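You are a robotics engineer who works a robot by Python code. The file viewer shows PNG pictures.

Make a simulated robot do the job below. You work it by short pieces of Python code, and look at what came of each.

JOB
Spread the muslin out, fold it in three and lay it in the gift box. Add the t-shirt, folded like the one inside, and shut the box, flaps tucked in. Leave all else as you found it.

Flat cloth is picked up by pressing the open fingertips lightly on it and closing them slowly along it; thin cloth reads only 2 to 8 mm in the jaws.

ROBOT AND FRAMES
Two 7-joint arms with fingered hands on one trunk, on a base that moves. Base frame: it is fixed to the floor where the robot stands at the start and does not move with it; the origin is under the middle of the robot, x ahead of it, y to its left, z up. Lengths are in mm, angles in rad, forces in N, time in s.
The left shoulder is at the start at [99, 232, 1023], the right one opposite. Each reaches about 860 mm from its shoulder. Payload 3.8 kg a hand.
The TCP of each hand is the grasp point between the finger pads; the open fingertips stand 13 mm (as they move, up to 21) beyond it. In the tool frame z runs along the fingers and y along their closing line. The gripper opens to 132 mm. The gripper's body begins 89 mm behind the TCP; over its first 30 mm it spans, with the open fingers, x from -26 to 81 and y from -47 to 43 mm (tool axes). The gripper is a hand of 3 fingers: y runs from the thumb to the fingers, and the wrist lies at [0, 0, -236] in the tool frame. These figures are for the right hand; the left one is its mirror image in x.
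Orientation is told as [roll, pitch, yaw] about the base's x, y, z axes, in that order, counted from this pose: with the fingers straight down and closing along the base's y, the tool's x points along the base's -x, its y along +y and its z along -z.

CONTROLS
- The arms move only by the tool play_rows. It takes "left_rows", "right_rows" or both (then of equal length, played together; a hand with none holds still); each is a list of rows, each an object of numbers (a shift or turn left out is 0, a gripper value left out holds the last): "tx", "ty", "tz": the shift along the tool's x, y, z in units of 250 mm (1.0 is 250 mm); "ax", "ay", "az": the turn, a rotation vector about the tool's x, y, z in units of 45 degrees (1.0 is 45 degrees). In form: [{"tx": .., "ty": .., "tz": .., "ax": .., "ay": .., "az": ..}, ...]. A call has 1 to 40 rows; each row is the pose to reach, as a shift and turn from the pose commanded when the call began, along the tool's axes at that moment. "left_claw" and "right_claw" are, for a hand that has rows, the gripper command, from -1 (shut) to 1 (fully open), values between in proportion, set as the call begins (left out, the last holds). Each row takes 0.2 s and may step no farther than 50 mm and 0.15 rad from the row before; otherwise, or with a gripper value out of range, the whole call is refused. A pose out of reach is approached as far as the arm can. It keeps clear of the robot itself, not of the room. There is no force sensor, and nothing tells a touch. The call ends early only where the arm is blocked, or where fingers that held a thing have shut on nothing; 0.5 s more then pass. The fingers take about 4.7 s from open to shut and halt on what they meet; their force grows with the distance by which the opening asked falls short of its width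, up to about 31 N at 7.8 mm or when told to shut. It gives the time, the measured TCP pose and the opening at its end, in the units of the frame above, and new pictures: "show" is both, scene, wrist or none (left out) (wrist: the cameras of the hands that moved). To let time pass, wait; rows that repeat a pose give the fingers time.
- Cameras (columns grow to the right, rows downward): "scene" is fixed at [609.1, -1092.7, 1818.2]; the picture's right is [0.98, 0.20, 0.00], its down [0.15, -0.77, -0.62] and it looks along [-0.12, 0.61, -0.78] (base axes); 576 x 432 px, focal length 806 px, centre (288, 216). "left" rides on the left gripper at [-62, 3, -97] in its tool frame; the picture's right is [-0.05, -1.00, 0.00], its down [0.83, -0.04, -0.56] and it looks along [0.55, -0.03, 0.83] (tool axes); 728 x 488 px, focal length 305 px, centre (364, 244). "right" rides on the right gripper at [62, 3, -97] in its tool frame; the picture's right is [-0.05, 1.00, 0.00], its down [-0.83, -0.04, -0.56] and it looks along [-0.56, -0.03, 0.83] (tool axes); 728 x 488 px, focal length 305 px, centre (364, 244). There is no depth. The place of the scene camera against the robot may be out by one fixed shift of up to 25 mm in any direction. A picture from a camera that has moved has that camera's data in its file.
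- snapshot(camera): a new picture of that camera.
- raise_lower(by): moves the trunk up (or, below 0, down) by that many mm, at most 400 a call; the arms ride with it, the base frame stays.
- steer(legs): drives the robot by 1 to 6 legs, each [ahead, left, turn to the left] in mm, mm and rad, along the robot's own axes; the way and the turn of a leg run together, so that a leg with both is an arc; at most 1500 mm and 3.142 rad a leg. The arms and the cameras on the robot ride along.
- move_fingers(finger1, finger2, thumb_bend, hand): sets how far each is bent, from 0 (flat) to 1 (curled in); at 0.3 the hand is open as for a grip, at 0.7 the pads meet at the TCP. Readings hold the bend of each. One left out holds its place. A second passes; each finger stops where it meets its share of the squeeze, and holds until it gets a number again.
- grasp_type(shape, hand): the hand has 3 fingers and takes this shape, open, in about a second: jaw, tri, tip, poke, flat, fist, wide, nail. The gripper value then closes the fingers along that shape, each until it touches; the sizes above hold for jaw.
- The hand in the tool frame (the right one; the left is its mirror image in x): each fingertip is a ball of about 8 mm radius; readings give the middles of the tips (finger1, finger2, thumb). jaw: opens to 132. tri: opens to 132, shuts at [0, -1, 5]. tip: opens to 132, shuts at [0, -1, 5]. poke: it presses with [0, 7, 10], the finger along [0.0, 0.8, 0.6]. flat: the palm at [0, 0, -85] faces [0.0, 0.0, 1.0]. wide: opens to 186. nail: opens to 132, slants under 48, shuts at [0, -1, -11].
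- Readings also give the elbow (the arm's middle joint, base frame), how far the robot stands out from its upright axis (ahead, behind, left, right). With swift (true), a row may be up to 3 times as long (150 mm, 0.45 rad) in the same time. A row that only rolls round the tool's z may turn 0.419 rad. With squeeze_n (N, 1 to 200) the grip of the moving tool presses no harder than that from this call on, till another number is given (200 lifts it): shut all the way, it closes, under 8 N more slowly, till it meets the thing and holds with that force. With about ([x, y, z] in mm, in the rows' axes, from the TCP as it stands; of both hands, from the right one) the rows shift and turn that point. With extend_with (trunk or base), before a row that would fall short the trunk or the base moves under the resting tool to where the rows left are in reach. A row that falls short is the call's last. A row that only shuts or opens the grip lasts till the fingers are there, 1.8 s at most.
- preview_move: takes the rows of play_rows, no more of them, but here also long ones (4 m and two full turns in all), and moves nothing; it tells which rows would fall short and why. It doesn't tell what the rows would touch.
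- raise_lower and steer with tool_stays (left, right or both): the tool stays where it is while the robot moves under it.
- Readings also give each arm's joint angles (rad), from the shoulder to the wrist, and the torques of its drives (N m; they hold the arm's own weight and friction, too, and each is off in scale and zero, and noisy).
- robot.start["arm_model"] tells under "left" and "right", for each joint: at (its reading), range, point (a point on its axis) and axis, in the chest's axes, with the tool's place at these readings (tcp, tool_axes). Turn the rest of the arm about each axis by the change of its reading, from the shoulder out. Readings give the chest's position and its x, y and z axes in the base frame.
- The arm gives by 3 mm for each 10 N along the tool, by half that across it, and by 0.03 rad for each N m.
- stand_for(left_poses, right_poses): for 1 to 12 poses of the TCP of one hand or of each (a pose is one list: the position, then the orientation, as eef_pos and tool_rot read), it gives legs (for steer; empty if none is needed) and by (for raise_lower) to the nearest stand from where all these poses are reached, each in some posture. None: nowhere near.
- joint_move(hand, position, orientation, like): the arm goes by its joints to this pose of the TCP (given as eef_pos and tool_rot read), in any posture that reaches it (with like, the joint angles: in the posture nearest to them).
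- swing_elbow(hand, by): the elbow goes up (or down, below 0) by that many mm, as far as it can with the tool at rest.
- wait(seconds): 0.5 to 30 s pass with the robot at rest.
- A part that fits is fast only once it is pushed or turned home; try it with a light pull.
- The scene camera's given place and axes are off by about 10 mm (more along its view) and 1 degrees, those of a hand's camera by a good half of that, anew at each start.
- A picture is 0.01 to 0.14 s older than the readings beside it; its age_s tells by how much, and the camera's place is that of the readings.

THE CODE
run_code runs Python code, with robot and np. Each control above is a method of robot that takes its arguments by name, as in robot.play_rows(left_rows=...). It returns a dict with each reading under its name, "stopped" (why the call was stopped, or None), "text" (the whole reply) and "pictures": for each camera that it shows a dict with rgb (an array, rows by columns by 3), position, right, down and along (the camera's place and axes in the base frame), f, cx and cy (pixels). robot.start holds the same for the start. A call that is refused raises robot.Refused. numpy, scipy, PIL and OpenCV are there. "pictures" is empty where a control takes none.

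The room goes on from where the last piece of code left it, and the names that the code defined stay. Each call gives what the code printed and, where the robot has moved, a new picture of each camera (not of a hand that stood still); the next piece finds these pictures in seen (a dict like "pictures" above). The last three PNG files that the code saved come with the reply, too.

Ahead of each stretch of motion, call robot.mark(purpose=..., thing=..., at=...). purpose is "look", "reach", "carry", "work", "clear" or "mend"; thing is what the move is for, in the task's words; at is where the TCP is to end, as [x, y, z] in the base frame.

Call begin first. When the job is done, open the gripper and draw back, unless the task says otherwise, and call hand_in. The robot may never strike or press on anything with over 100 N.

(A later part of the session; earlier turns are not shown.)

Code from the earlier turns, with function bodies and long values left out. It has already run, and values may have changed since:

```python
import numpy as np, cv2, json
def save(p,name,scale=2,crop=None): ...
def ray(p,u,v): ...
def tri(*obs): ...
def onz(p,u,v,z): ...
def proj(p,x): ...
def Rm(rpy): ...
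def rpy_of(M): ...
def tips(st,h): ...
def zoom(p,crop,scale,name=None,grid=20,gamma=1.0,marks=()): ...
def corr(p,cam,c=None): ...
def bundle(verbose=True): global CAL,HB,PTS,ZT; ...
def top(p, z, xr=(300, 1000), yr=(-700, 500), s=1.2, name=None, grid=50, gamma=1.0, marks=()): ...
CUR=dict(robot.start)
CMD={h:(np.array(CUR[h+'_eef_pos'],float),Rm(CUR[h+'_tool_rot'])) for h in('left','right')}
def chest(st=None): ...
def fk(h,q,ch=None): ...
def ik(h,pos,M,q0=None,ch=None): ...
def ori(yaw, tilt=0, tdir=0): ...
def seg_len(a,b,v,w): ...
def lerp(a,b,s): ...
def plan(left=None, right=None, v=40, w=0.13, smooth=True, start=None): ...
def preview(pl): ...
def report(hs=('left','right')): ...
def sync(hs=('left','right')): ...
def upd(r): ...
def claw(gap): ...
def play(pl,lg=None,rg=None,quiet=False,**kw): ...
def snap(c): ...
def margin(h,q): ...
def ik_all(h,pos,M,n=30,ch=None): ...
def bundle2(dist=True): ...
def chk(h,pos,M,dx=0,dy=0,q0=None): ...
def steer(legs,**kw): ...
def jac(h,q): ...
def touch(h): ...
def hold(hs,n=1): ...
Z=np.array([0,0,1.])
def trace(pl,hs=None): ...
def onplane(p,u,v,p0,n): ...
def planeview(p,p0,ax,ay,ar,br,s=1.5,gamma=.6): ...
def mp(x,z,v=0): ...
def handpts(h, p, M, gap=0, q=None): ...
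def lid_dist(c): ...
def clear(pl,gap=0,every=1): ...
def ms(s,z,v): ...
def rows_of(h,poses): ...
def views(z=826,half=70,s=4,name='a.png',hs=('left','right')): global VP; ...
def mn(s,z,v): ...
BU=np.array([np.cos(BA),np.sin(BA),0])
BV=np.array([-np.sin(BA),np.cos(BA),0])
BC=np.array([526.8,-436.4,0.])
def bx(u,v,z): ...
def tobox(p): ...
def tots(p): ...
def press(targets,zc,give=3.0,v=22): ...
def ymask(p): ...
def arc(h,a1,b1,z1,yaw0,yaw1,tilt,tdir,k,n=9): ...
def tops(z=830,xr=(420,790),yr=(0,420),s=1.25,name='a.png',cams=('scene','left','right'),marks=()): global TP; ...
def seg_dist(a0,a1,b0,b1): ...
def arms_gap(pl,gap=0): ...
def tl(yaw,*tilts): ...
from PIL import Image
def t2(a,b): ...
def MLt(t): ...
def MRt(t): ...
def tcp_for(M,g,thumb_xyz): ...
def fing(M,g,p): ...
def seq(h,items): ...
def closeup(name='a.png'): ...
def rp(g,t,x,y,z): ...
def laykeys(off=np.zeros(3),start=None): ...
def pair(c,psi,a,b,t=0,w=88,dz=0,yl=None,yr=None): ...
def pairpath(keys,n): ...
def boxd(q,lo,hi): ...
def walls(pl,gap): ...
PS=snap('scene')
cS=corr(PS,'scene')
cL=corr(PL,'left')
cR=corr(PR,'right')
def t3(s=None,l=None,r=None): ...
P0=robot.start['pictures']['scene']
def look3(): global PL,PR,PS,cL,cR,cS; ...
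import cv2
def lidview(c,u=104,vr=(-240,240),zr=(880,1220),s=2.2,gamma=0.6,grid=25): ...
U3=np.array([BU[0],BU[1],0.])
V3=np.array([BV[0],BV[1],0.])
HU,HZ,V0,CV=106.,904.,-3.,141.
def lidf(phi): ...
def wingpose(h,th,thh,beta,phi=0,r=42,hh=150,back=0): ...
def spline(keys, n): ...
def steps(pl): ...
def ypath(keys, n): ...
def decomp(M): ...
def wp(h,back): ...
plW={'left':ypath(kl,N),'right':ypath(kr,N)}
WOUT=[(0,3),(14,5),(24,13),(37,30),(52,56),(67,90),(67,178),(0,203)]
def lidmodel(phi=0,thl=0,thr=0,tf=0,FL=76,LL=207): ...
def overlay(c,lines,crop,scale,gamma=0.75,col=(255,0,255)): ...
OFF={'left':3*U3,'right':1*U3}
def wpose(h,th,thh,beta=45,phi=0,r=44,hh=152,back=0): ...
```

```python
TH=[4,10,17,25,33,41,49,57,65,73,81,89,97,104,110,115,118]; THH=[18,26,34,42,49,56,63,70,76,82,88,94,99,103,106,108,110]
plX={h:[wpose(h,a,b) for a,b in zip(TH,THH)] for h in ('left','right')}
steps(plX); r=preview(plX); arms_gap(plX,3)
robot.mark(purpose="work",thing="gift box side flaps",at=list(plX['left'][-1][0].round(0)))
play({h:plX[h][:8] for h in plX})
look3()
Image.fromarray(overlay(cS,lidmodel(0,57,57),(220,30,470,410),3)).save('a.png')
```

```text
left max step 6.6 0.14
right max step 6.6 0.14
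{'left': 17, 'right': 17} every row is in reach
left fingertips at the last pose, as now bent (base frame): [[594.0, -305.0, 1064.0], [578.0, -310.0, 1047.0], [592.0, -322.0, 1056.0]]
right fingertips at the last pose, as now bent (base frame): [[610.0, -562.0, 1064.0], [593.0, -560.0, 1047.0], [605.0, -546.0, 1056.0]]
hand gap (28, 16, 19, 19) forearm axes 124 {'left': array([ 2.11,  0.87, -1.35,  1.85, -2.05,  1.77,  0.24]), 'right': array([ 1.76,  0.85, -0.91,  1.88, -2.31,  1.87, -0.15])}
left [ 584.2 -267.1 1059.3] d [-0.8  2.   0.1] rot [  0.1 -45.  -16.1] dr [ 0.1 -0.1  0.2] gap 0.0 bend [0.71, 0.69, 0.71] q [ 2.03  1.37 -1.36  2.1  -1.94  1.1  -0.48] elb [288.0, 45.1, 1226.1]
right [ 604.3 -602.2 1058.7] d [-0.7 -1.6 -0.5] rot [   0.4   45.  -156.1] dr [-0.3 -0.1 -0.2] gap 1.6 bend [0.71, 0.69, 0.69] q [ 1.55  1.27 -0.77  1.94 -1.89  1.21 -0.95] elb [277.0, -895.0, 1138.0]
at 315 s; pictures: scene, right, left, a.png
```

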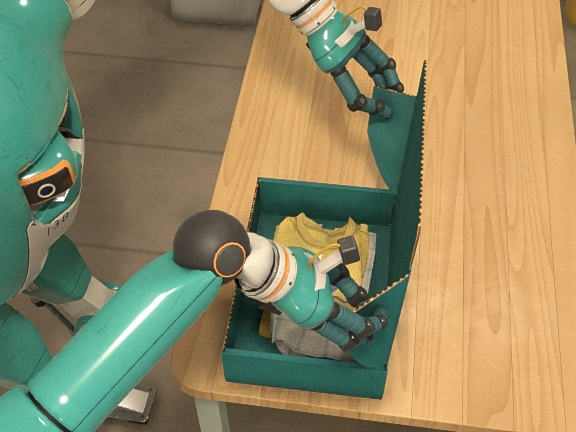

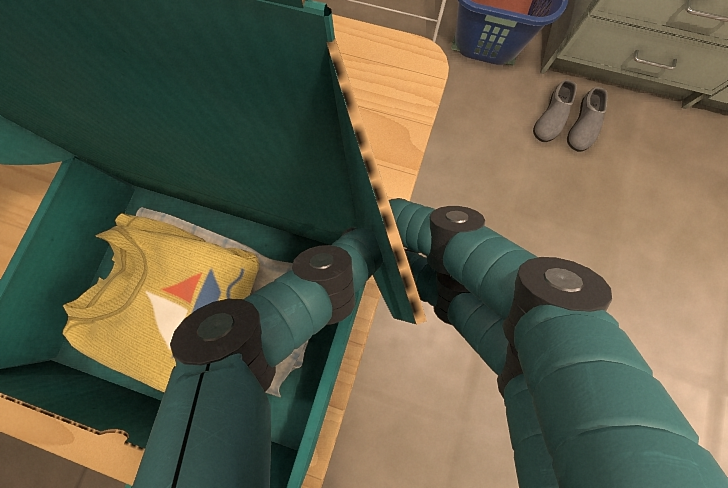

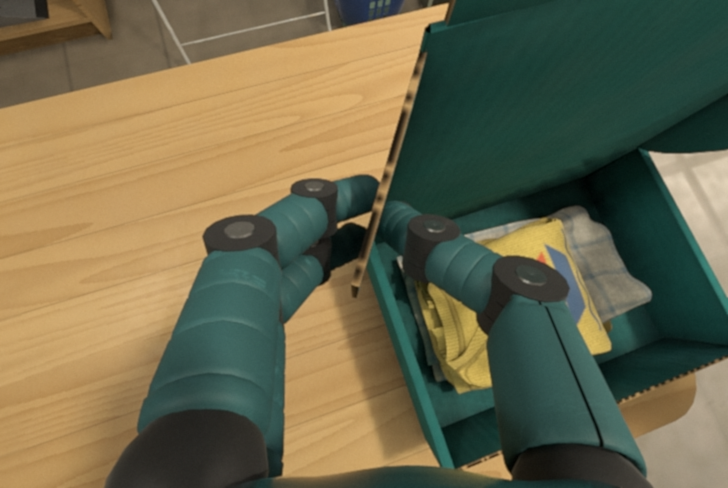

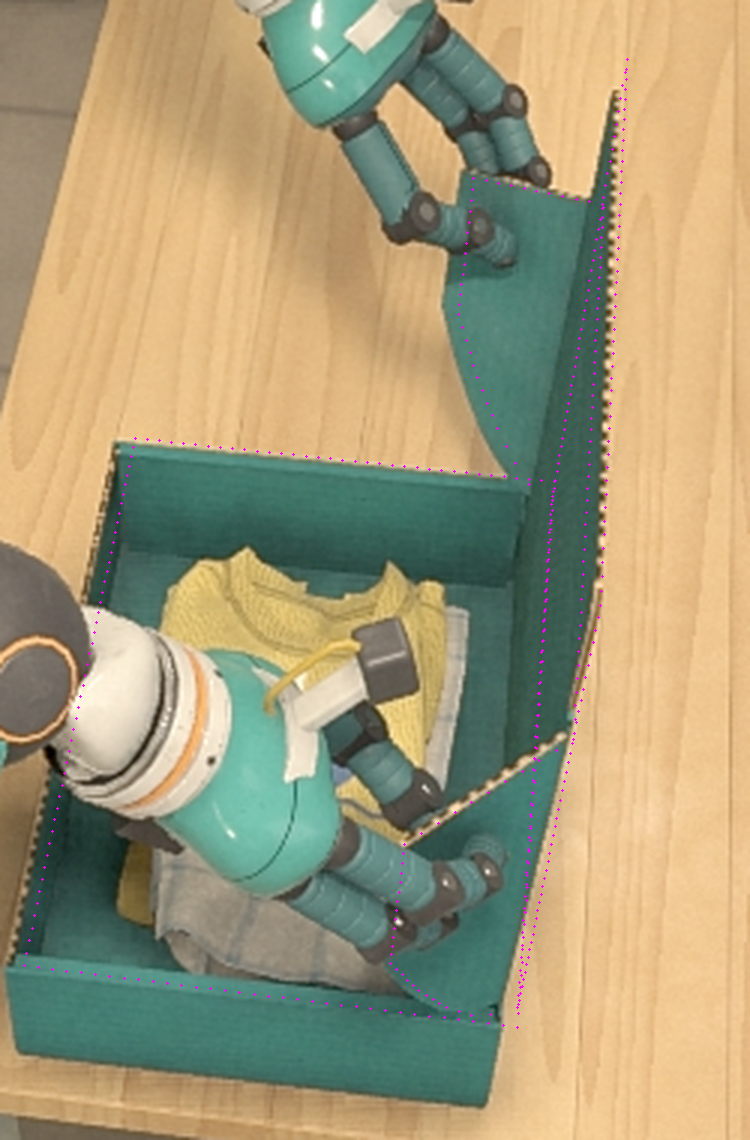

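```python
play({h:plX[h][8:] for h in plX})
look3()
Image.fromarray(overlay(cS,lidmodel(0,118,118),(200,30,470,410),3)).save('a.png')
for h in ('left','right'): print(h,CUR[h+'_joint torques'])
```

```text
left [ 586.4 -313.3 1060. ] d [0.3 2.6 0.8] rot [  0.1 -45.4  24.2] dr [ 0.2 -0.3  0.5] gap 0.0 bend [0.69, 0.71, 0.7] q [ 2.17  0.88 -1.44  1.86 -2.01  1.72  0.27] elb [368.1, -90.8, 1242.1]
right [ 599.9 -556.9 1058.6] d [-0.  -2.8 -0.6] rot [ -0.3  45.3 163.1] dr [ 0.1 -0.4 -0.5] gap 0.0 bend [0.69, 0.71, 0.7] q [ 1.82  0.9  -1.01  1.89 -2.25  1.8  -0.09] elb [357.0, -788.0, 1153.9]
left [14.42, -0.76, 6.16, -1.57, -0.62, -1.23, 0.18]
right [12.24, 0.93, 6.62, 0.56, -0.11, -1.16, -0.05]
at 317 s; pictures: scene, right, left, a.png
```

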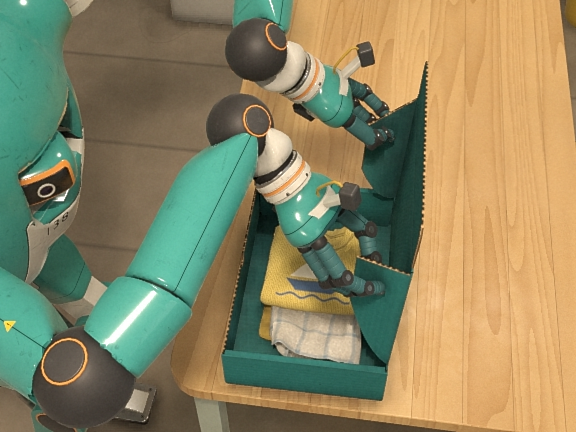

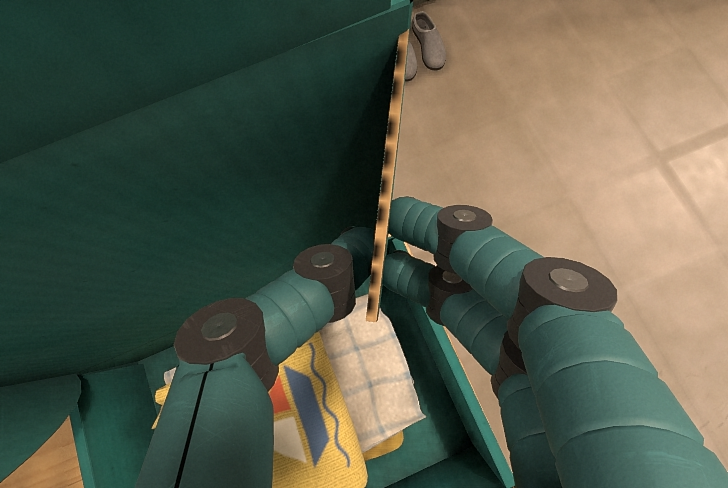

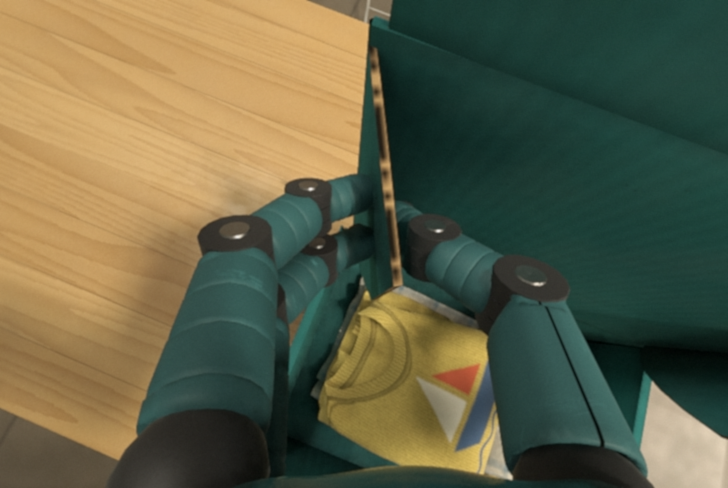

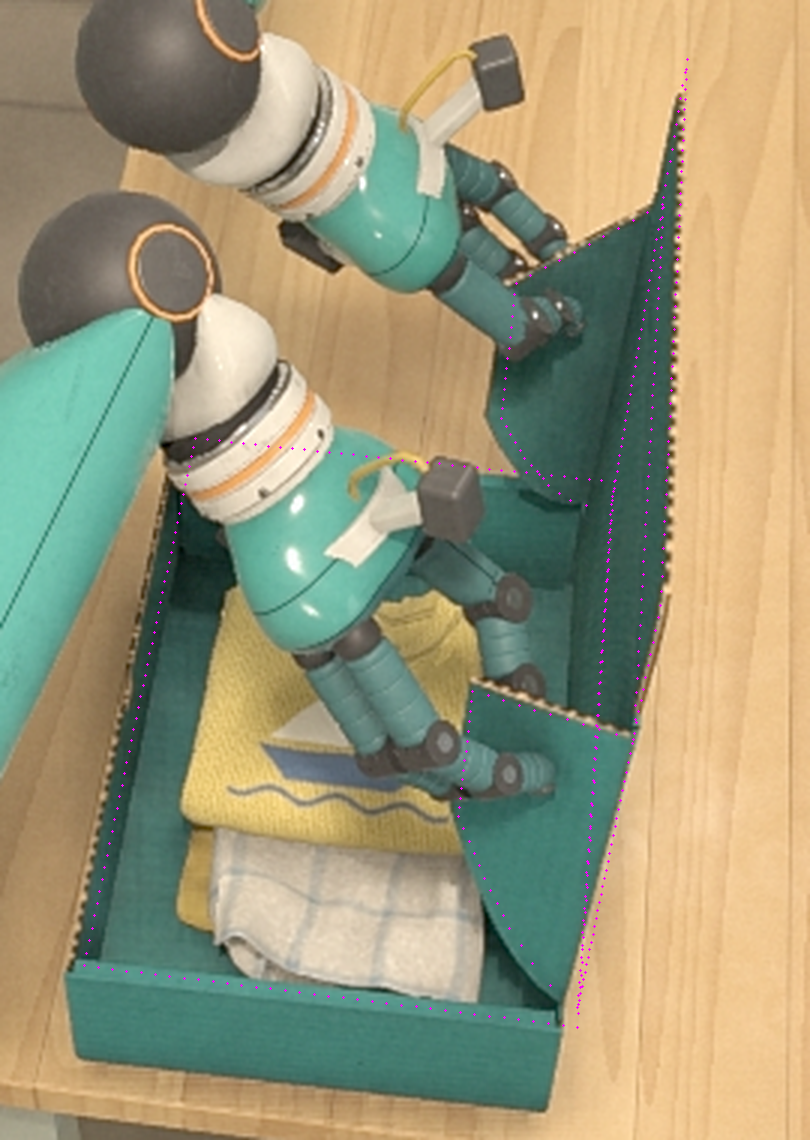

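```python
robot.mark(purpose="clear",thing="gift box side flaps",at=list(CMD['left'][0].round(0)))
play({h:[plX[h][-1]]*8 for h in plX},lg=44,rg=44)
look3()
Image.fromarray(overlay(cS,lidmodel(0,95,95),(200,30,470,410),3)).save('a.png')
for h in ('left','right'): print(h,CUR[h+'_joint torques'],np.round([tobox(q) for q in tips(CUR,h)],0).tolist())
```

```text
left [ 585.8 -315.5 1059.7] d [-0.3  0.4  0.5] rot [  0.3 -45.1  23.6] dr [ 0.2 -0.   0. ] gap 43.2 bend [0.57, 0.57, 0.57] q [ 2.17  0.88 -1.44  1.85 -2.    1.72  0.26] elb [367.9, -92.0, 1241.9]
right [ 600.  -554.  1059.2] d [0.1 0.1 0. ] rot [  0.1  45.1 163.9] dr [-0.1 -0.1  0. ] gap 43.7 bend [0.57, 0.57, 0.57] q [ 1.82  0.9  -1.01  1.88 -2.25  1.8  -0.1 ] elb [358.2, -786.1, 1153.9]
left [13.73, 1.74, 5.11, -2.04, -0.66, -0.21, 0.29] [[68.0, 149.0, 1064.0], [52.0, 142.0, 1048.0], [80.0, 88.0, 1058.0]]
right [10.87, 3.2, 5.95, -0.36, -0.37, -0.28, 0.04] [[66.0, -155.0, 1064.0], [50.0, -148.0, 1047.0], [79.0, -94.0, 1056.0]]
at 320 s; pictures: scene, right, left, a.png
```

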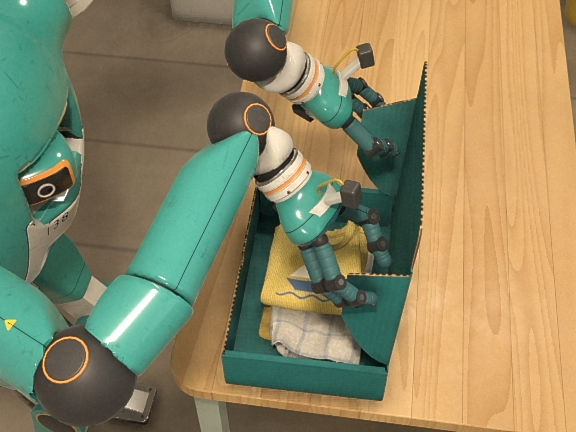

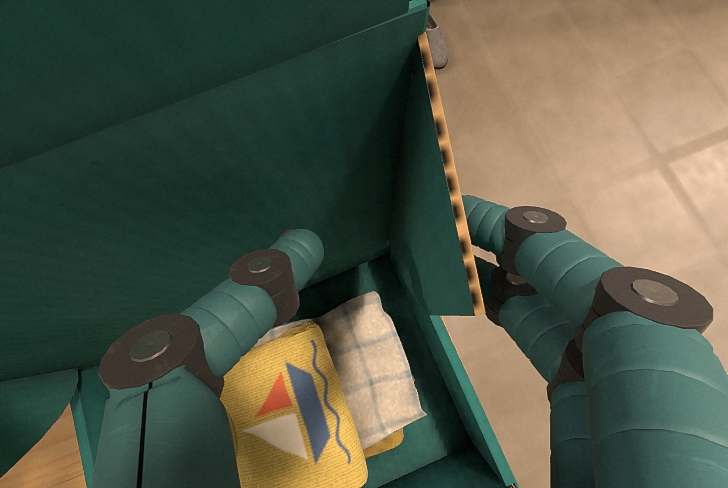

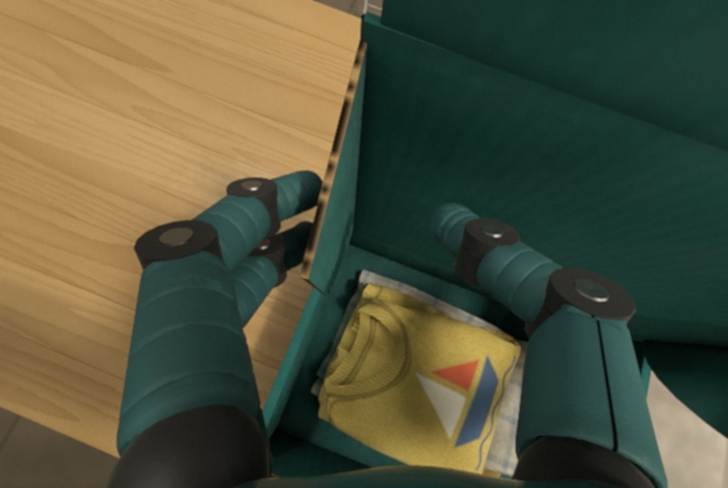

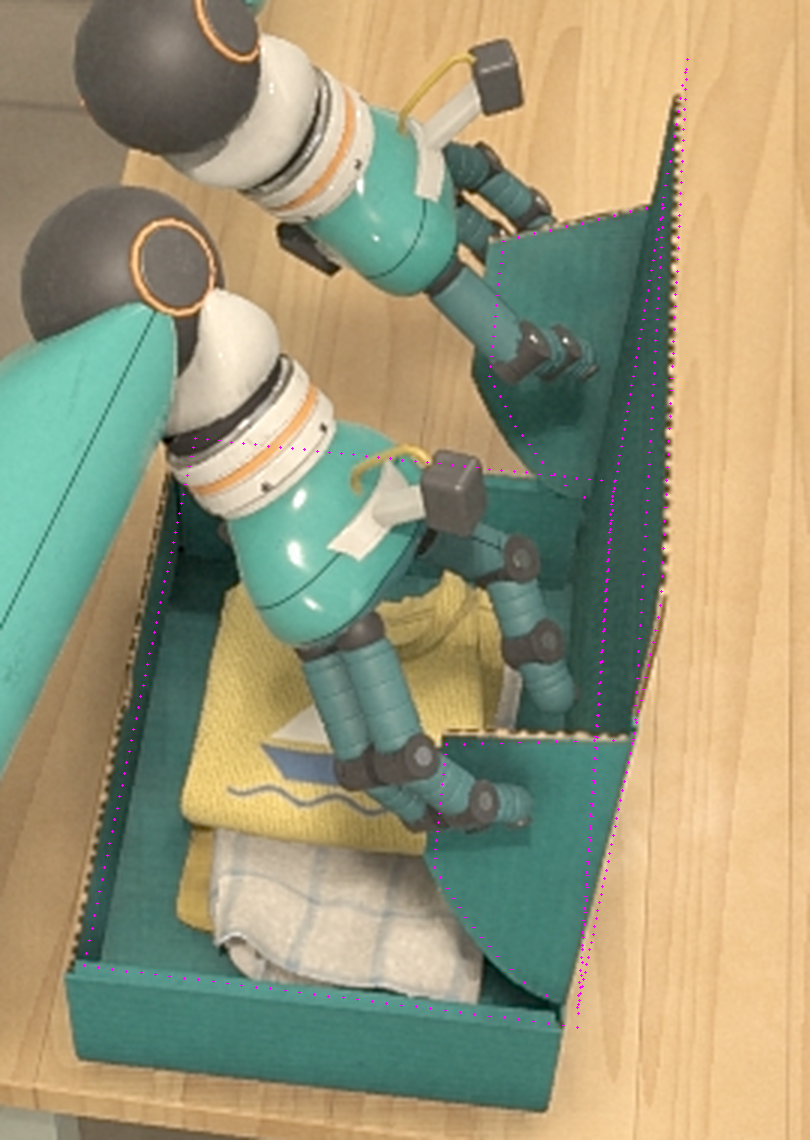

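```python
plY={h:[wpose(h,a,b) for a,b in ((110,104),(103,99),(98,95))] for h in ('left','right')}
play(plY)
look3()
Image.fromarray(overlay(cS,lidmodel(0,90,90),(200,30,470,410),3)).save('a.png')
for h in ('left','right'): print(h,CUR[h+'_joint torques'],np.round([tobox(q) for q in tips(CUR,h)],0).tolist())
```

```text
left [ 580.  -300.8 1059.3] d [-0.2  0.2  0.1] rot [  0.1 -45.2   8.5] dr [ 0.1 -0.2 -0.3] gap 43.2 bend [0.57, 0.57, 0.57] q [ 2.12  1.07 -1.4   2.03 -2.04  1.53  0.06] elb [345.9, -35.0, 1238.1]
right [ 595.5 -569.6 1059.4] d [-0.5  0.1  0.2] rot [ -0.2  45.2 178.6] dr [ 0.1 -0.2 -0.1] gap 43.9 bend [0.57, 0.57, 0.57] q [ 1.74  1.07 -0.94  2.   -2.17  1.58 -0.33] elb [328.0, -838.2, 1150.0]
left [12.52, 1.39, 5.16, -2.34, -0.7, -0.22, 0.27] [[72.0, 163.0, 1064.0], [55.0, 161.0, 1047.0], [67.0, 100.0, 1057.0]]
right [10.17, 3.89, 6.24, -0.54, -0.44, -0.33, 0.0] [[69.0, -169.0, 1064.0], [52.0, -166.0, 1047.0], [66.0, -107.0, 1057.0]]
at 321 s; pictures: scene, right, left, a.png
```

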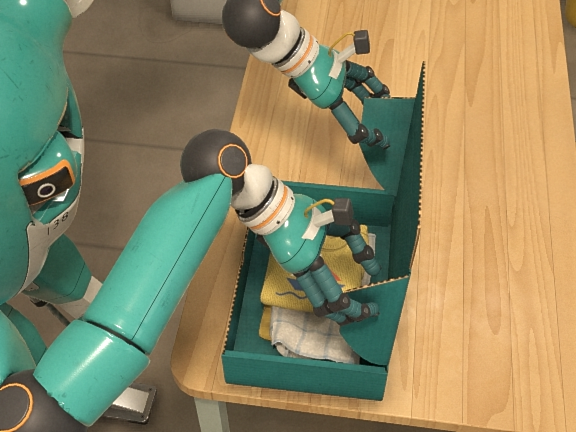

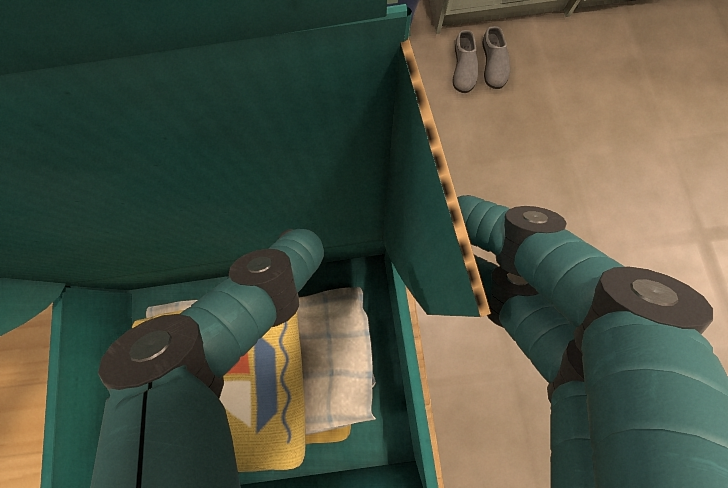

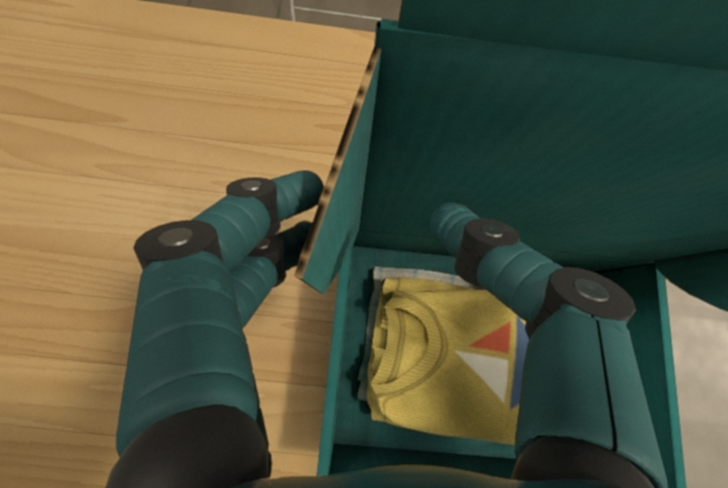

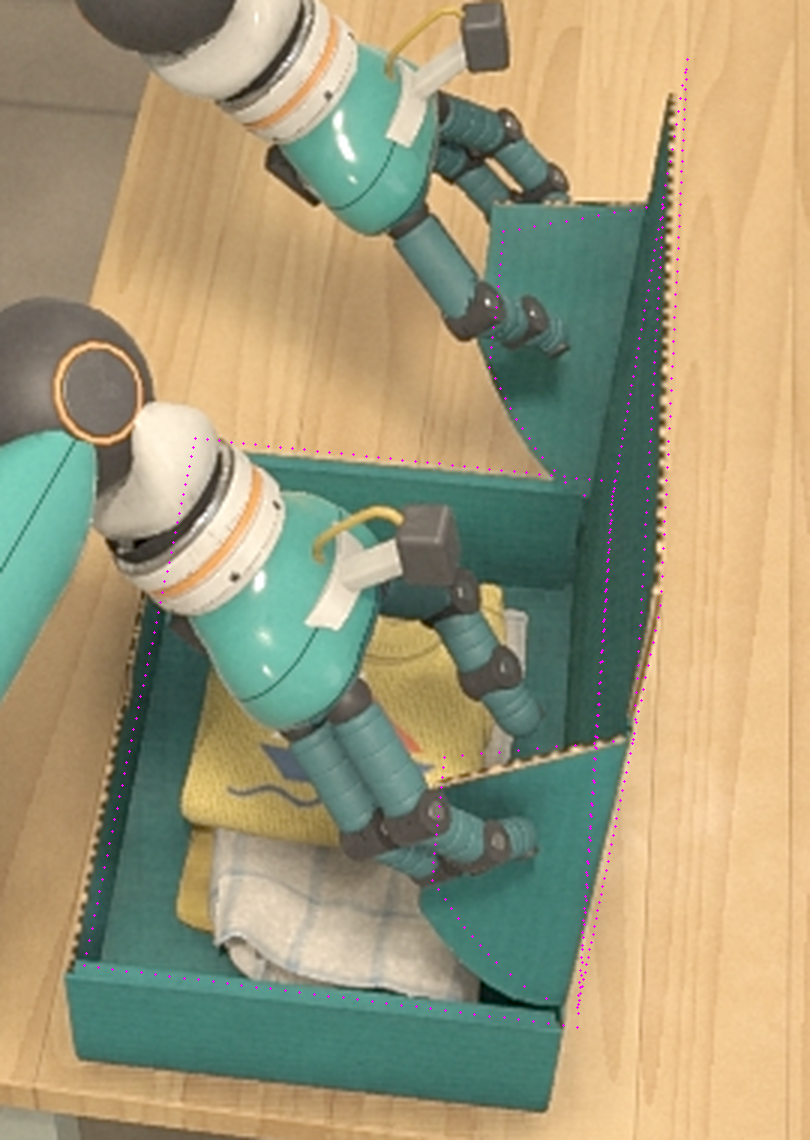

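```python
def shift_of(A,B,u,v,r=9,m=12):
    a=cv2.resize(A[v-r:v+r,u-r:u+r].astype(np.float32),None,fx=4,fy=4,interpolation=cv2.INTER_CUBIC)
    b=cv2.resize(B[v-r-m:v+r+m,u-r-m:u+r+m].astype(np.float32),None,fx=4,fy=4,interpolation=cv2.INTER_CUBIC)
    R=cv2.matchTemplate(b,a,cv2.TM_CCOEFF_NORMED); _,mx,_,loc=cv2.minMaxLoc(R); return loc[0]/4-m,loc[1]/4-m,round(mx,2)
for n,(u,v),z in (('NR top',(229,351),904),('NR bot',(231,379),825),('FR bot',(389,398),825),('FL',(404,190),904),('flap top L',(427,62),1187)):
    du,dv,s=shift_of(P0['rgb'],PS['rgb'],u,v); d=onz(cS,u+du,v+dv,z)-onz(cS,u,v,z); print(n,du,dv,s,np.round([d@U3,d@V3],1))
Image.fromarray(overlay(cR,lidmodel(0,76,76),(0,0,560,488),2)).save('a.png')
Image.fromarray(overlay(cL,lidmodel(0,76,76),(220,0,728,488),2)).save('b.png')
```

```text
NR top -6.0 3.0 0.96 [-7.  -5.3]
NR bot -5.75 2.75 0.99 [-7.1 -5.1]
FR bot -5.25 1.0 0.99 [-7.  -2.4]
FL -7.25 4.75 0.78 [-10.2 -10.8]
flap top L -3.5 1.0 0.93 [-4.2 -2.3]
at 321 s; pictures: a.png, b.png
```

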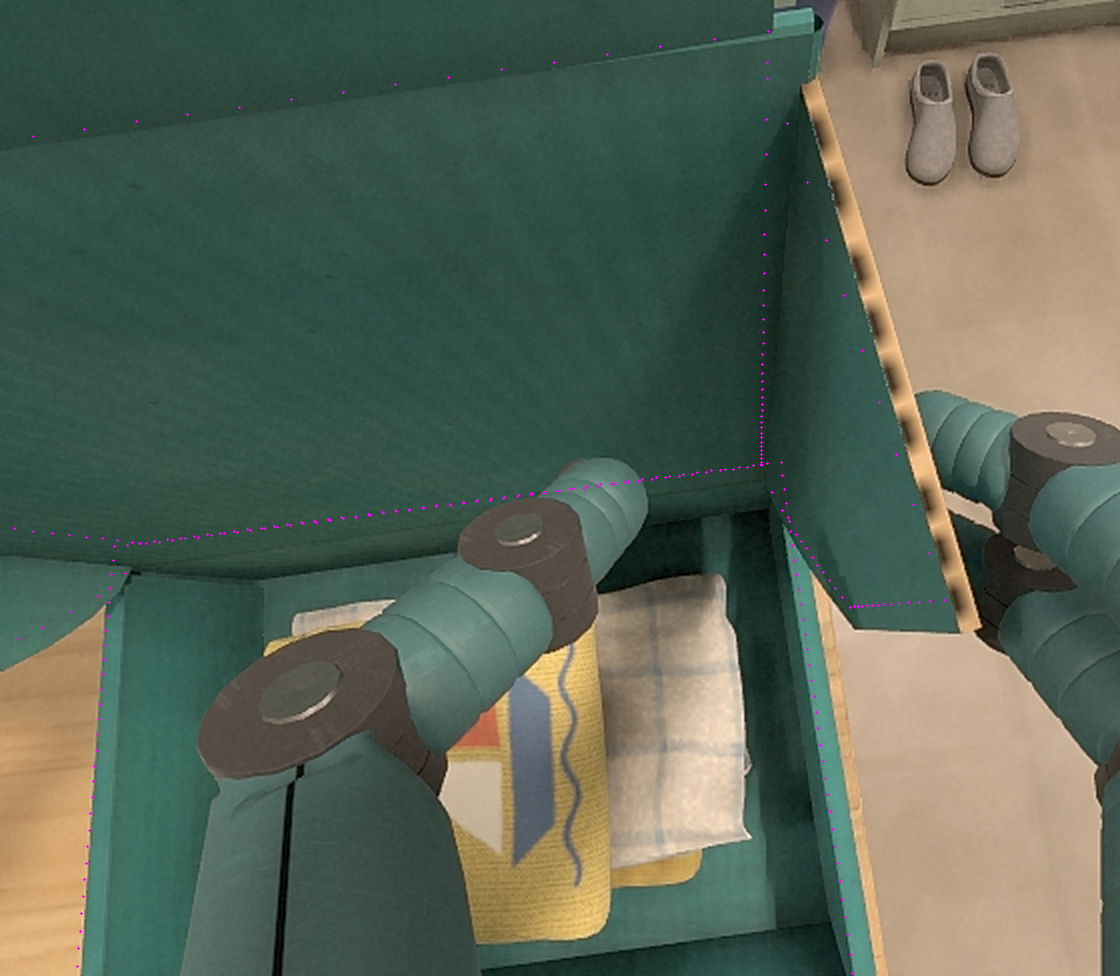

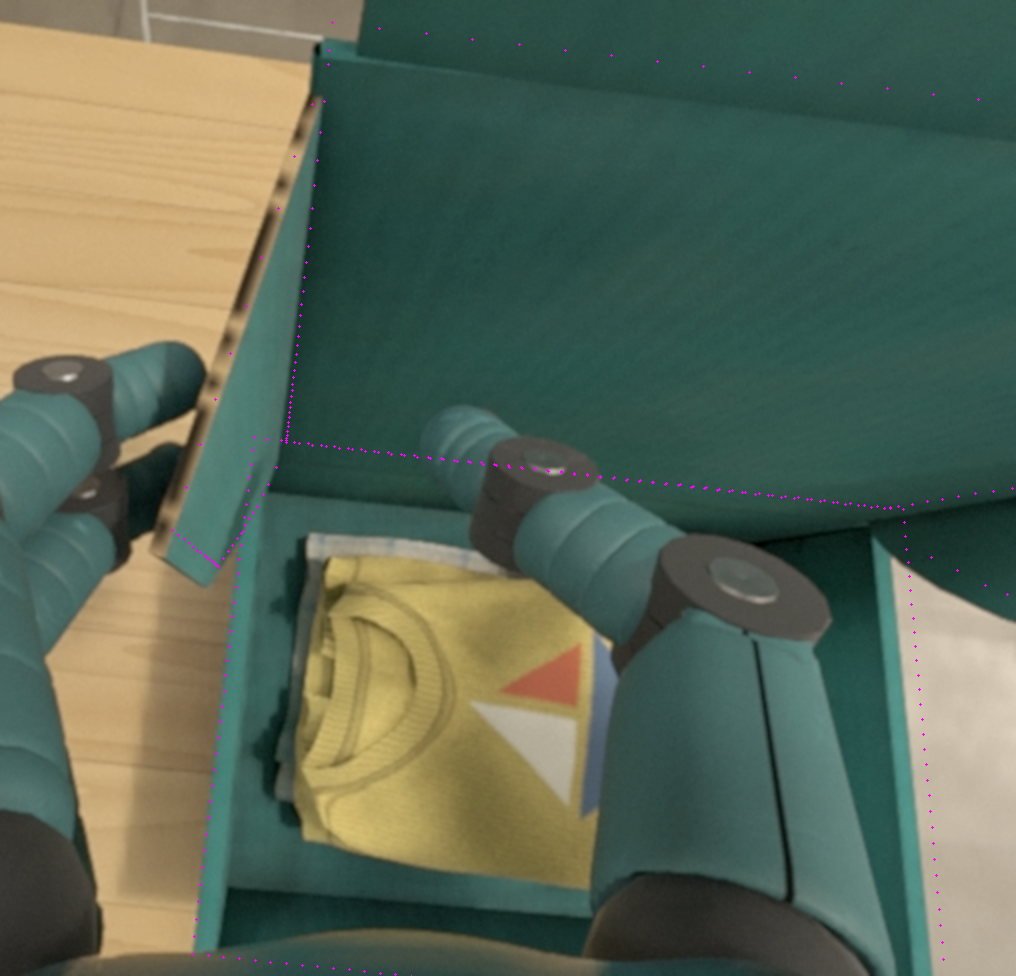

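```python
print('hinge L',t3(None,(356,245),(66,285)),t3((394,195),(356,245),(66,285)))
print('hinge R',t3(None,(657,261),(385,255)),t3((387,367),(657,261),(385,255)))
print('crease L',t3((416,93),(379,24),None),'crease R',t3((409,272),None,(407,10)))
print('wing L top corner',t3((364,98),(299,278),None),'wing R top corner',t3((345,292),None,(484,315)))
print('wing L root',t3((415,99),(378,50),None),'wing R root',t3((408,277),None,(405,42)))
zoom(PS,(340,50,440,210),6,'a.png',grid=10); zoom(PS,(330,220,430,400),6,'b.png',grid=10)
```

```text
hinge L (array([ 88., 142., 904.]), [5.7, 5.7]) (array([ 90., 142., 903.]), [2.3, 6.8, 4.6])
hinge R (array([  93., -145.,  897.]), [6.9, 6.9]) (array([  95., -145.,  898.]), [4.6, 4.5, 9.2])
crease L (array([ 100.,  139., 1113.]), [0.0, 0.0]) crease R (array([ 102., -147., 1116.]), [1.7, 1.7])
wing L top corner (array([  35.,  156., 1081.]), [1.8, 1.8]) wing R top corner (array([  37., -161., 1087.]), [0.3, 0.3])
wing L root (array([ 100.,  139., 1104.]), [0.7, 0.7]) wing R root (array([ 102., -148., 1108.]), [1.4, 1.4])
at 321 s; pictures: a.png, b.png
```

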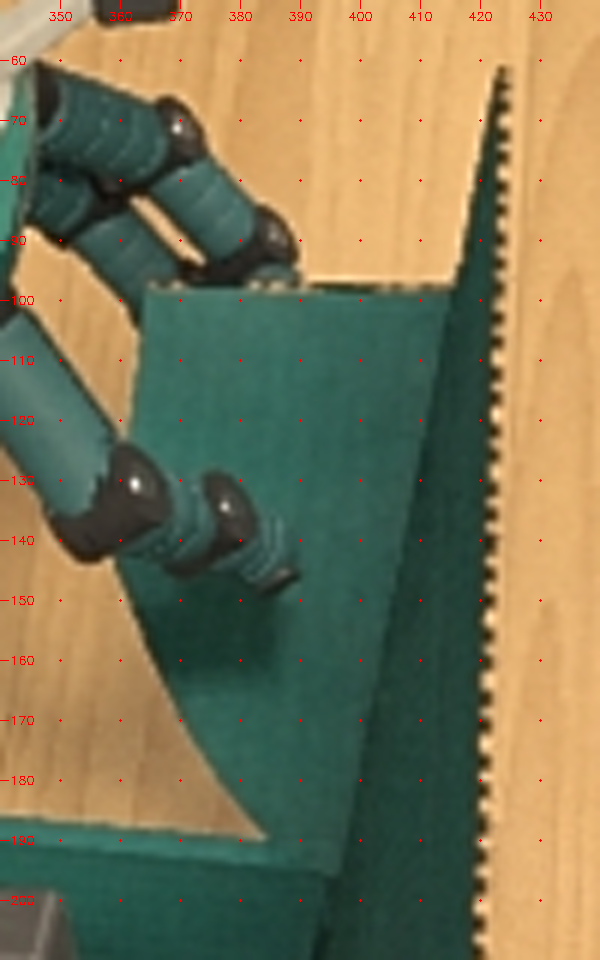

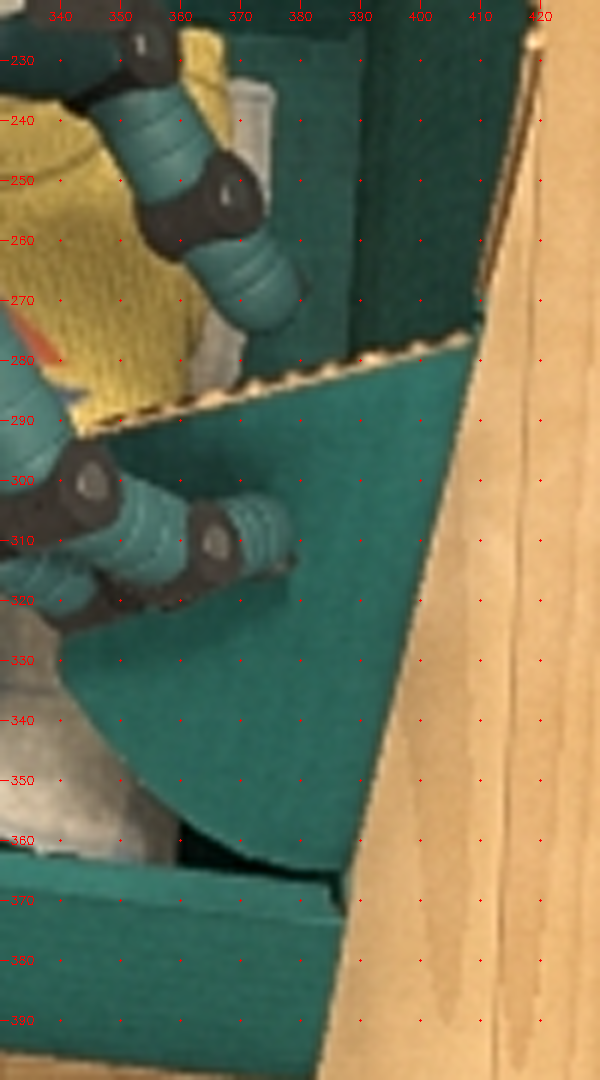

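```python
print(BC,BU,BV)
BC0=np.array(BC,float).copy(); 
BCn=bx(-7,-4,0); byaw=4.3
U3=np.array([np.cos(np.radians(byaw)),np.sin(np.radians(byaw)),0]); V3=np.array([-U3[1],U3[0],0])
def bx(u,v,z): return np.array([BCn[0],BCn[1],0])+u*U3+v*V3+z*Z
def tobox(p):
    d=np.array(p,float)-np.array([BCn[0],BCn[1],0]); return np.array([d@U3,d@V3,d[2]])
HU,HZ,V0,CV=103.,903.,0.,143.
WALLS={'front':((-107,-153,825),(-103,153,904)),'back':((103,-153,825),(107,153,904)),'left':((-107,146,825),(107,153,904)),'right':((-107,-153,825),(107,-146,904))}
def wp2(h,th,phi,beta,gam,r=39,hh=155,back=0):
    s=1 if h=='left' else -1; H,N=lidf(phi); t=np.radians(th); b=np.radians(beta); g=np.radians(gam)
    w=s*V3*np.cos(t)+N*np.sin(t); m=N*np.cos(t)-s*V3*np.sin(t)
    a=w*np.sin(b)+H*np.cos(b)
    z=-(a*np.cos(g)-m*np.sin(g)); y=-(m*np.cos(g)+a*np.sin(g)); x=np.cross(y,z)
    P=bx(HU,V0+s*CV,HZ)+hh*H+r*w
    return P-(4.5+back)*z, np.column_stack([x,y,z])
def panel_d(q,phi,tf=0,FL=76,LL=209):
    H,N=lidf(phi); d=q-bx(HU,V0,HZ); a=np.array([d@H,d@V3,d@N])
    d1=boxd(a,(0,-CV,-2),(LL,CV,2))
    t=np.radians(tf); b=np.array([(a[0]-LL)*np.cos(t)+a[2]*np.sin(t),a[1],-(a[0]-LL)*np.sin(t)+a[2]*np.cos(t)])
    return d1,boxd(b,(0,-139,-2),(FL,139,2))
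def lidclear(pl,phis,gap,tfs=None,skip=()):
    for h in pl:
        best=[(1e9,),(1e9,)]
        for i,(p,M) in enumerate(pl[h]):
            for j,(c,r) in enumerate(handpts(h,p,M,gap)):
                if j in skip: continue
                for k,d in enumerate(panel_d(np.array(c),phis[i],0 if tfs is None else tfs[i])):
                    if d-r<best[k][0]: best[k]=(round(d-r,1),i,j)
        print(h,'lid',best[0],'flap',best[1])
for h in ('left','right'): print(np.round([tobox(q) for q in tips(CUR,h)],0).tolist(), tobox(CMD[h][0]).round(0), tobox(wp2(h,95,-1.5,45,0)[0]).round(0))
gs=[4,8,12,15,18,20,22,22]
plP={h:[wp2(h,100-6*(i+1)/8,-1.5,45,g) for i,g in enumerate(gs)] for h in ('left','right')}
PH=list(np.round(-1.5+67.5*np.interp(np.arange(1,17),[0,2,14,16],[0,0.07,0.93,1]),1))
def arc(pend):
    return {h:[wp2(h,94,ph,(43.5+(pend-43.5)*(ph+1.5)/67.5)-ph,min(26,22+i)) for i,ph in enumerate(PH)] for h in ('left','right')}
for pend in (45,58):
    plQ=arc(pend); print('pitch end',pend)
    al={h:plP[h]+plQ[h] for h in plP}; steps(al); r=preview(al); arms_gap(al,4); lidclear(plQ,PH,4); walls(plQ,4)
```

```text
[ 526.8 -436.4    0. ] [0.99780147 0.0662739  0.        ] [-0.0662739   0.99780147  0.        ]
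[[80.0, 166.0, 1064.0], [64.0, 164.0, 1047.0], [75.0, 104.0, 1057.0]] [  70.  135. 1059.] [  65.  139. 1062.]
[[75.0, -165.0, 1064.0], [58.0, -163.0, 1047.0], [72.0, -104.0, 1057.0]] [  66. -134. 1059.] [  65. -139. 1062.]
pitch end 45
left max step 13.7 0.08
right max step 13.7 0.08
{'left': 24, 'right': 24} left hand would fall short: row 19, 20, 21, 22, 23, 24 (row 19: joint 4 at its end (1 is at the shoulder); short by 9.0 mm and 0.0 rad; another posture of the arm reaches the last pose; with extend_with the robot looks for a place from which the rows are in reach)
left fingertips at the last pose, as now bent (base frame): [[470.0, -276.0, 928.0], [454.0, -279.0, 911.0], [448.0, -332.0, 942.0]]
right fingertips at the last pose, as now bent (base frame): [[496.0, -611.0, 928.0], [479.0, -610.0, 911.0], [465.0, -558.0, 942.0]]
hand gap (146, 0, 12, 12) forearm axes 252 {'left': array([ 0.66,  0.25, -0.  ,  2.49, -2.64,  1.82, -1.02]), 'right': array([ 0.92,  1.51, -0.66,  2.4 , -2.22,  0.69, -0.42])}
left lid (np.float64(0.7), 15, 12) flap (np.float64(-5.2), 15, 13)
right lid (np.float64(0.7), 15, 12) flap (np.float64(-5.2), 15, 13)
left wall (np.float64(6.1), 'left', 15, 0) lowest 910
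right wall (np.float64(6.1), 'right', 15, 5) lowest 910
pitch end 58
left max step 13.7 0.08
right max step 13.7 0.08
{'left': 24, 'right': 24} left hand would fall short: row 16, 17, 18, 19, 20, 21, 22, 23, 24 (row 16: joint 4 at its end (1 is at the shoulder); short by 5.0 mm and 0.0 rad; the last pose is in reach with the trunk moved by 50.0 mm; with extend_with the robot looks for a place from which the rows are in reach)
left fingertips at the last pose, as now bent (base frame): [[470.0, -276.0, 932.0], [458.0, -279.0, 911.0], [446.0, -333.0, 940.0]]
right fingertips at the last pose, as now bent (base frame): [[495.0, -611.0, 932.0], [483.0, -610.0, 912.0], [463.0, -558.0, 940.0]]
hand gap (146, 0, 12, 12) forearm axes 252 {'left': array([ 0.46,  0.1 , -0.  ,  2.49, -2.78,  1.47, -1.34]), 'right': array([ 0.68,  1.43, -0.54,  2.46, -2.69,  0.65, -0.27])}
left lid (np.float64(14.5), 15, 12) flap (np.float64(12.4), 15, 13)
right lid (np.float64(14.5), 15, 12) flap (np.float64(12.4), 15, 13)
left wall (np.float64(5.2), 'left', 15, 0) lowest 908
right wall (np.float64(5.2), 'right', 15, 5) lowest 908
at 321 s; pictures: scene
```

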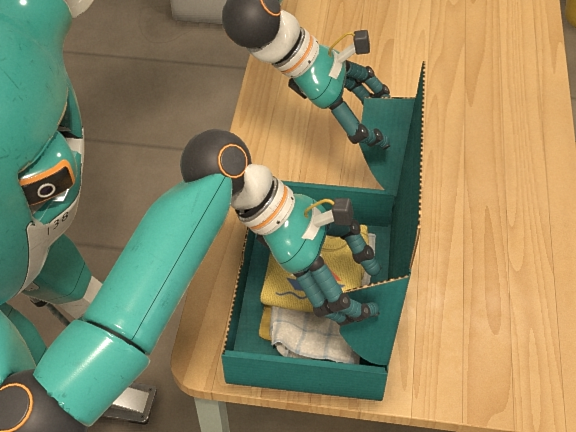

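```python
robot.mark(purpose="work",thing="gift box lid",at=list(CMD['left'][0].round(0)))
old={h:(CMD[h][0].copy(),CMD[h][1].copy()) for h in CMD}
r=steer([[-85,-15,0.08]],tool_stays='both')
print(CUR['stopped']); report()
for h in old: print(h,(CMD[h][0]-old[h][0]).round(1))
for pend in (58,66):
    plQ=arc(pend); print('pitch end',pend)
    al={h:plP[h]+plQ[h] for h in plP}; steps(al); r=preview(al); arms_gap(al,4); lidclear(plQ,PH,4); walls(plQ,4)
```

```text
base [-83.8, -428.3, 0.059] chest [-60.0, -428.0, 1121.6]
None
left [ 580.5 -300.8 1059.4] d [0. 0. 0.] rot [  0.1 -45.    8.8] dr [0. 0. 0.] gap 43.7 bend [0.57, 0.57, 0.57] q [ 2.09  0.89 -1.41  1.62 -2.07  1.36 -0.21] elb [260.1, -71.0, 1221.0]
right [ 596.2 -569.6 1059.4] d [0. 0. 0.] rot [ -0.1  45.  178.7] dr [0. 0. 0.] gap 43.9 bend [0.57, 0.57, 0.57] q [ 1.75  1.02 -0.96  1.71 -2.2   1.48 -0.47] elb [282.0, -815.0, 1148.0]
left [0.3 0.2 0.2]
right [0.2 0.1 0.2]
pitch end 58
left max step 13.7 0.08
right max step 13.7 0.08
{'left': 24, 'right': 24} every row is in reach
left fingertips at the last pose, as now bent (base frame): [[470.0, -276.0, 932.0], [458.0, -279.0, 912.0], [446.0, -333.0, 940.0]]
right fingertips at the last pose, as now bent (base frame): [[495.0, -611.0, 932.0], [483.0, -610.0, 912.0], [463.0, -558.0, 940.0]]
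hand gap (146, 0, 12, 12) forearm axes 252 {'left': array([ 1.2 ,  1.19, -0.99,  2.31, -2.84,  0.94, -0.03]), 'right': array([ 0.8 ,  1.36, -0.58,  2.25, -2.56,  0.63, -0.39])}
left lid (np.float64(14.5), 15, 12) flap (np.float64(12.4), 15, 13)
right lid (np.float64(14.5), 15, 12) flap (np.float64(12.4), 15, 13)
left wall (np.float64(5.2), 'left', 15, 0) lowest 908
right wall (np.float64(5.2), 'right', 15, 5) lowest 908
pitch end 66
left max step 13.8 0.08
right max step 13.8 0.08
{'left': 24, 'right': 24} every row is in reach
left fingertips at the last pose, as now bent (base frame): [[469.0, -276.0, 934.0], [460.0, -279.0, 912.0], [445.0, -333.0, 938.0]]
right fingertips at the last pose, as now bent (base frame): [[495.0, -611.0, 934.0], [485.0, -610.0, 912.0], [462.0, -558.0, 938.0]]
hand gap (146, 0, 12, 12) forearm axes 252 {'left': array([ 0.58,  0.37, -0.19,  2.3 , -2.84,  1.15, -1.13]), 'right': array([ 0.66,  1.28, -0.5 ,  2.26, -2.82,  0.61, -0.35])}
left lid (np.float64(17.6), 8, 5) flap (np.float64(22.2), 15, 12)
right lid (np.float64(17.6), 8, 0) flap (np.float64(22.2), 15, 12)
left wall (np.float64(5.0), 'left', 15, 0) lowest 907
right wall (np.float64(5.0), 'right', 15, 5) lowest 907
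at 324 s; pictures: scene
```

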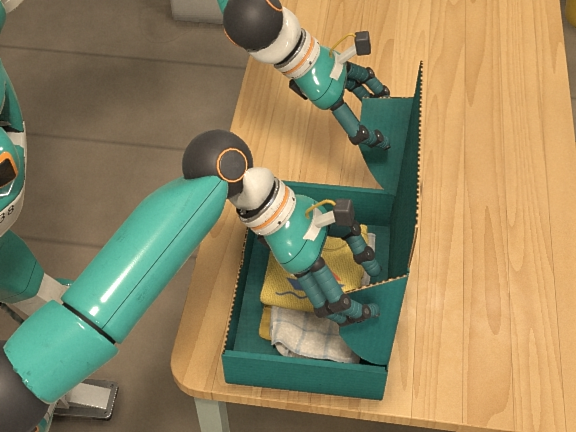

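```python
PH=list(np.round(65*np.interp(np.arange(1,17),[0,2,14,16],[0,0.07,0.93,1]),1))
plP={h:[wp2(h,100-6*(i+1)/8,0,45,g) for i,g in enumerate(gs)] for h in ('left','right')}
plQ={h:[wp2(h,94,ph,(45+12*ph/65)-ph,min(29,22+0.7*i)) for i,ph in enumerate(PH)] for h in ('left','right')}
al={h:plP[h]+plQ[h] for h in plP}; steps(al); r=preview(al); arms_gap(al,4); lidclear(plQ,PH,4); walls(plQ,4); print(PH)
if 'every row is in reach' in r['text']:
    robot.mark(purpose="work",thing="gift box lid",at=list(plQ['left'][-1][0].round(0)))
    play({h:plP[h]+plP[h][-1:] for h in plP},lg=0,rg=0,squeeze_n=4)
    look3()
    Image.fromarray(overlay(cS,lidmodel(0,94,94),(200,30,470,410),3)).save('a.png')
```

```text
left max step 13.2 0.08
right max step 13.2 0.08
{'left': 24, 'right': 24} every row is in reach
left fingertips at the last pose, as now bent (base frame): [[472.0, -277.0, 934.0], [459.0, -280.0, 913.0], [445.0, -332.0, 943.0]]
right fingertips at the last pose, as now bent (base frame): [[497.0, -610.0, 934.0], [484.0, -609.0, 914.0], [463.0, -559.0, 944.0]]
hand gap (146, 0, 12, 12) forearm axes 252 {'left': array([ 1.3 ,  1.26, -1.11,  2.3 , -2.84,  0.82,  0.05]), 'right': array([ 0.81,  1.4 , -0.59,  2.22, -2.46,  0.54, -0.45])}
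left lid (np.float64(14.9), 15, 12) flap (np.float64(12.6), 15, 13)
right lid (np.float64(14.9), 15, 12) flap (np.float64(12.6), 15, 13)
left wall (np.float64(7.8), 'left', 15, 0) lowest 910
right wall (np.float64(7.8), 'right', 15, 5) lowest 910
[np.float64(2.3), np.float64(4.6), np.float64(9.2), np.float64(13.9), np.float64(18.5), np.float64(23.2), np.float64(27.8), np.float64(32.5), np.float64(37.2), np.float64(41.8), np.float64(46.5), np.float64(51.1), np.float64(55.8), np.float64(60.4), np.float64(62.7), np.float64(65.0)]
left [ 569.7 -294.8 1060.8] d [-0.6  0.1 -0.2] rot [-21.7 -44.9   8.4] dr [0.2 0.1 0.3] gap 15.6 bend [0.62, 0.59, 0.72] q [ 1.93  1.13 -1.27  1.76 -1.95  0.97 -0.4 ] elb [221.9, 5.0, 1194.8]
right [ 591.4 -578.1 1061.3] d [-0.2 -0.5  0.3] rot [-22.2  44.8 180. ] dr [ 0.2  0.2 -0.1] gap 16.8 bend [0.63, 0.59, 0.72] q [ 1.54  1.2  -0.77  1.72 -1.88  1.09 -0.78] elb [242.1, -875.0, 1126.0]
at 328 s; pictures: scene, right, left, a.png
```

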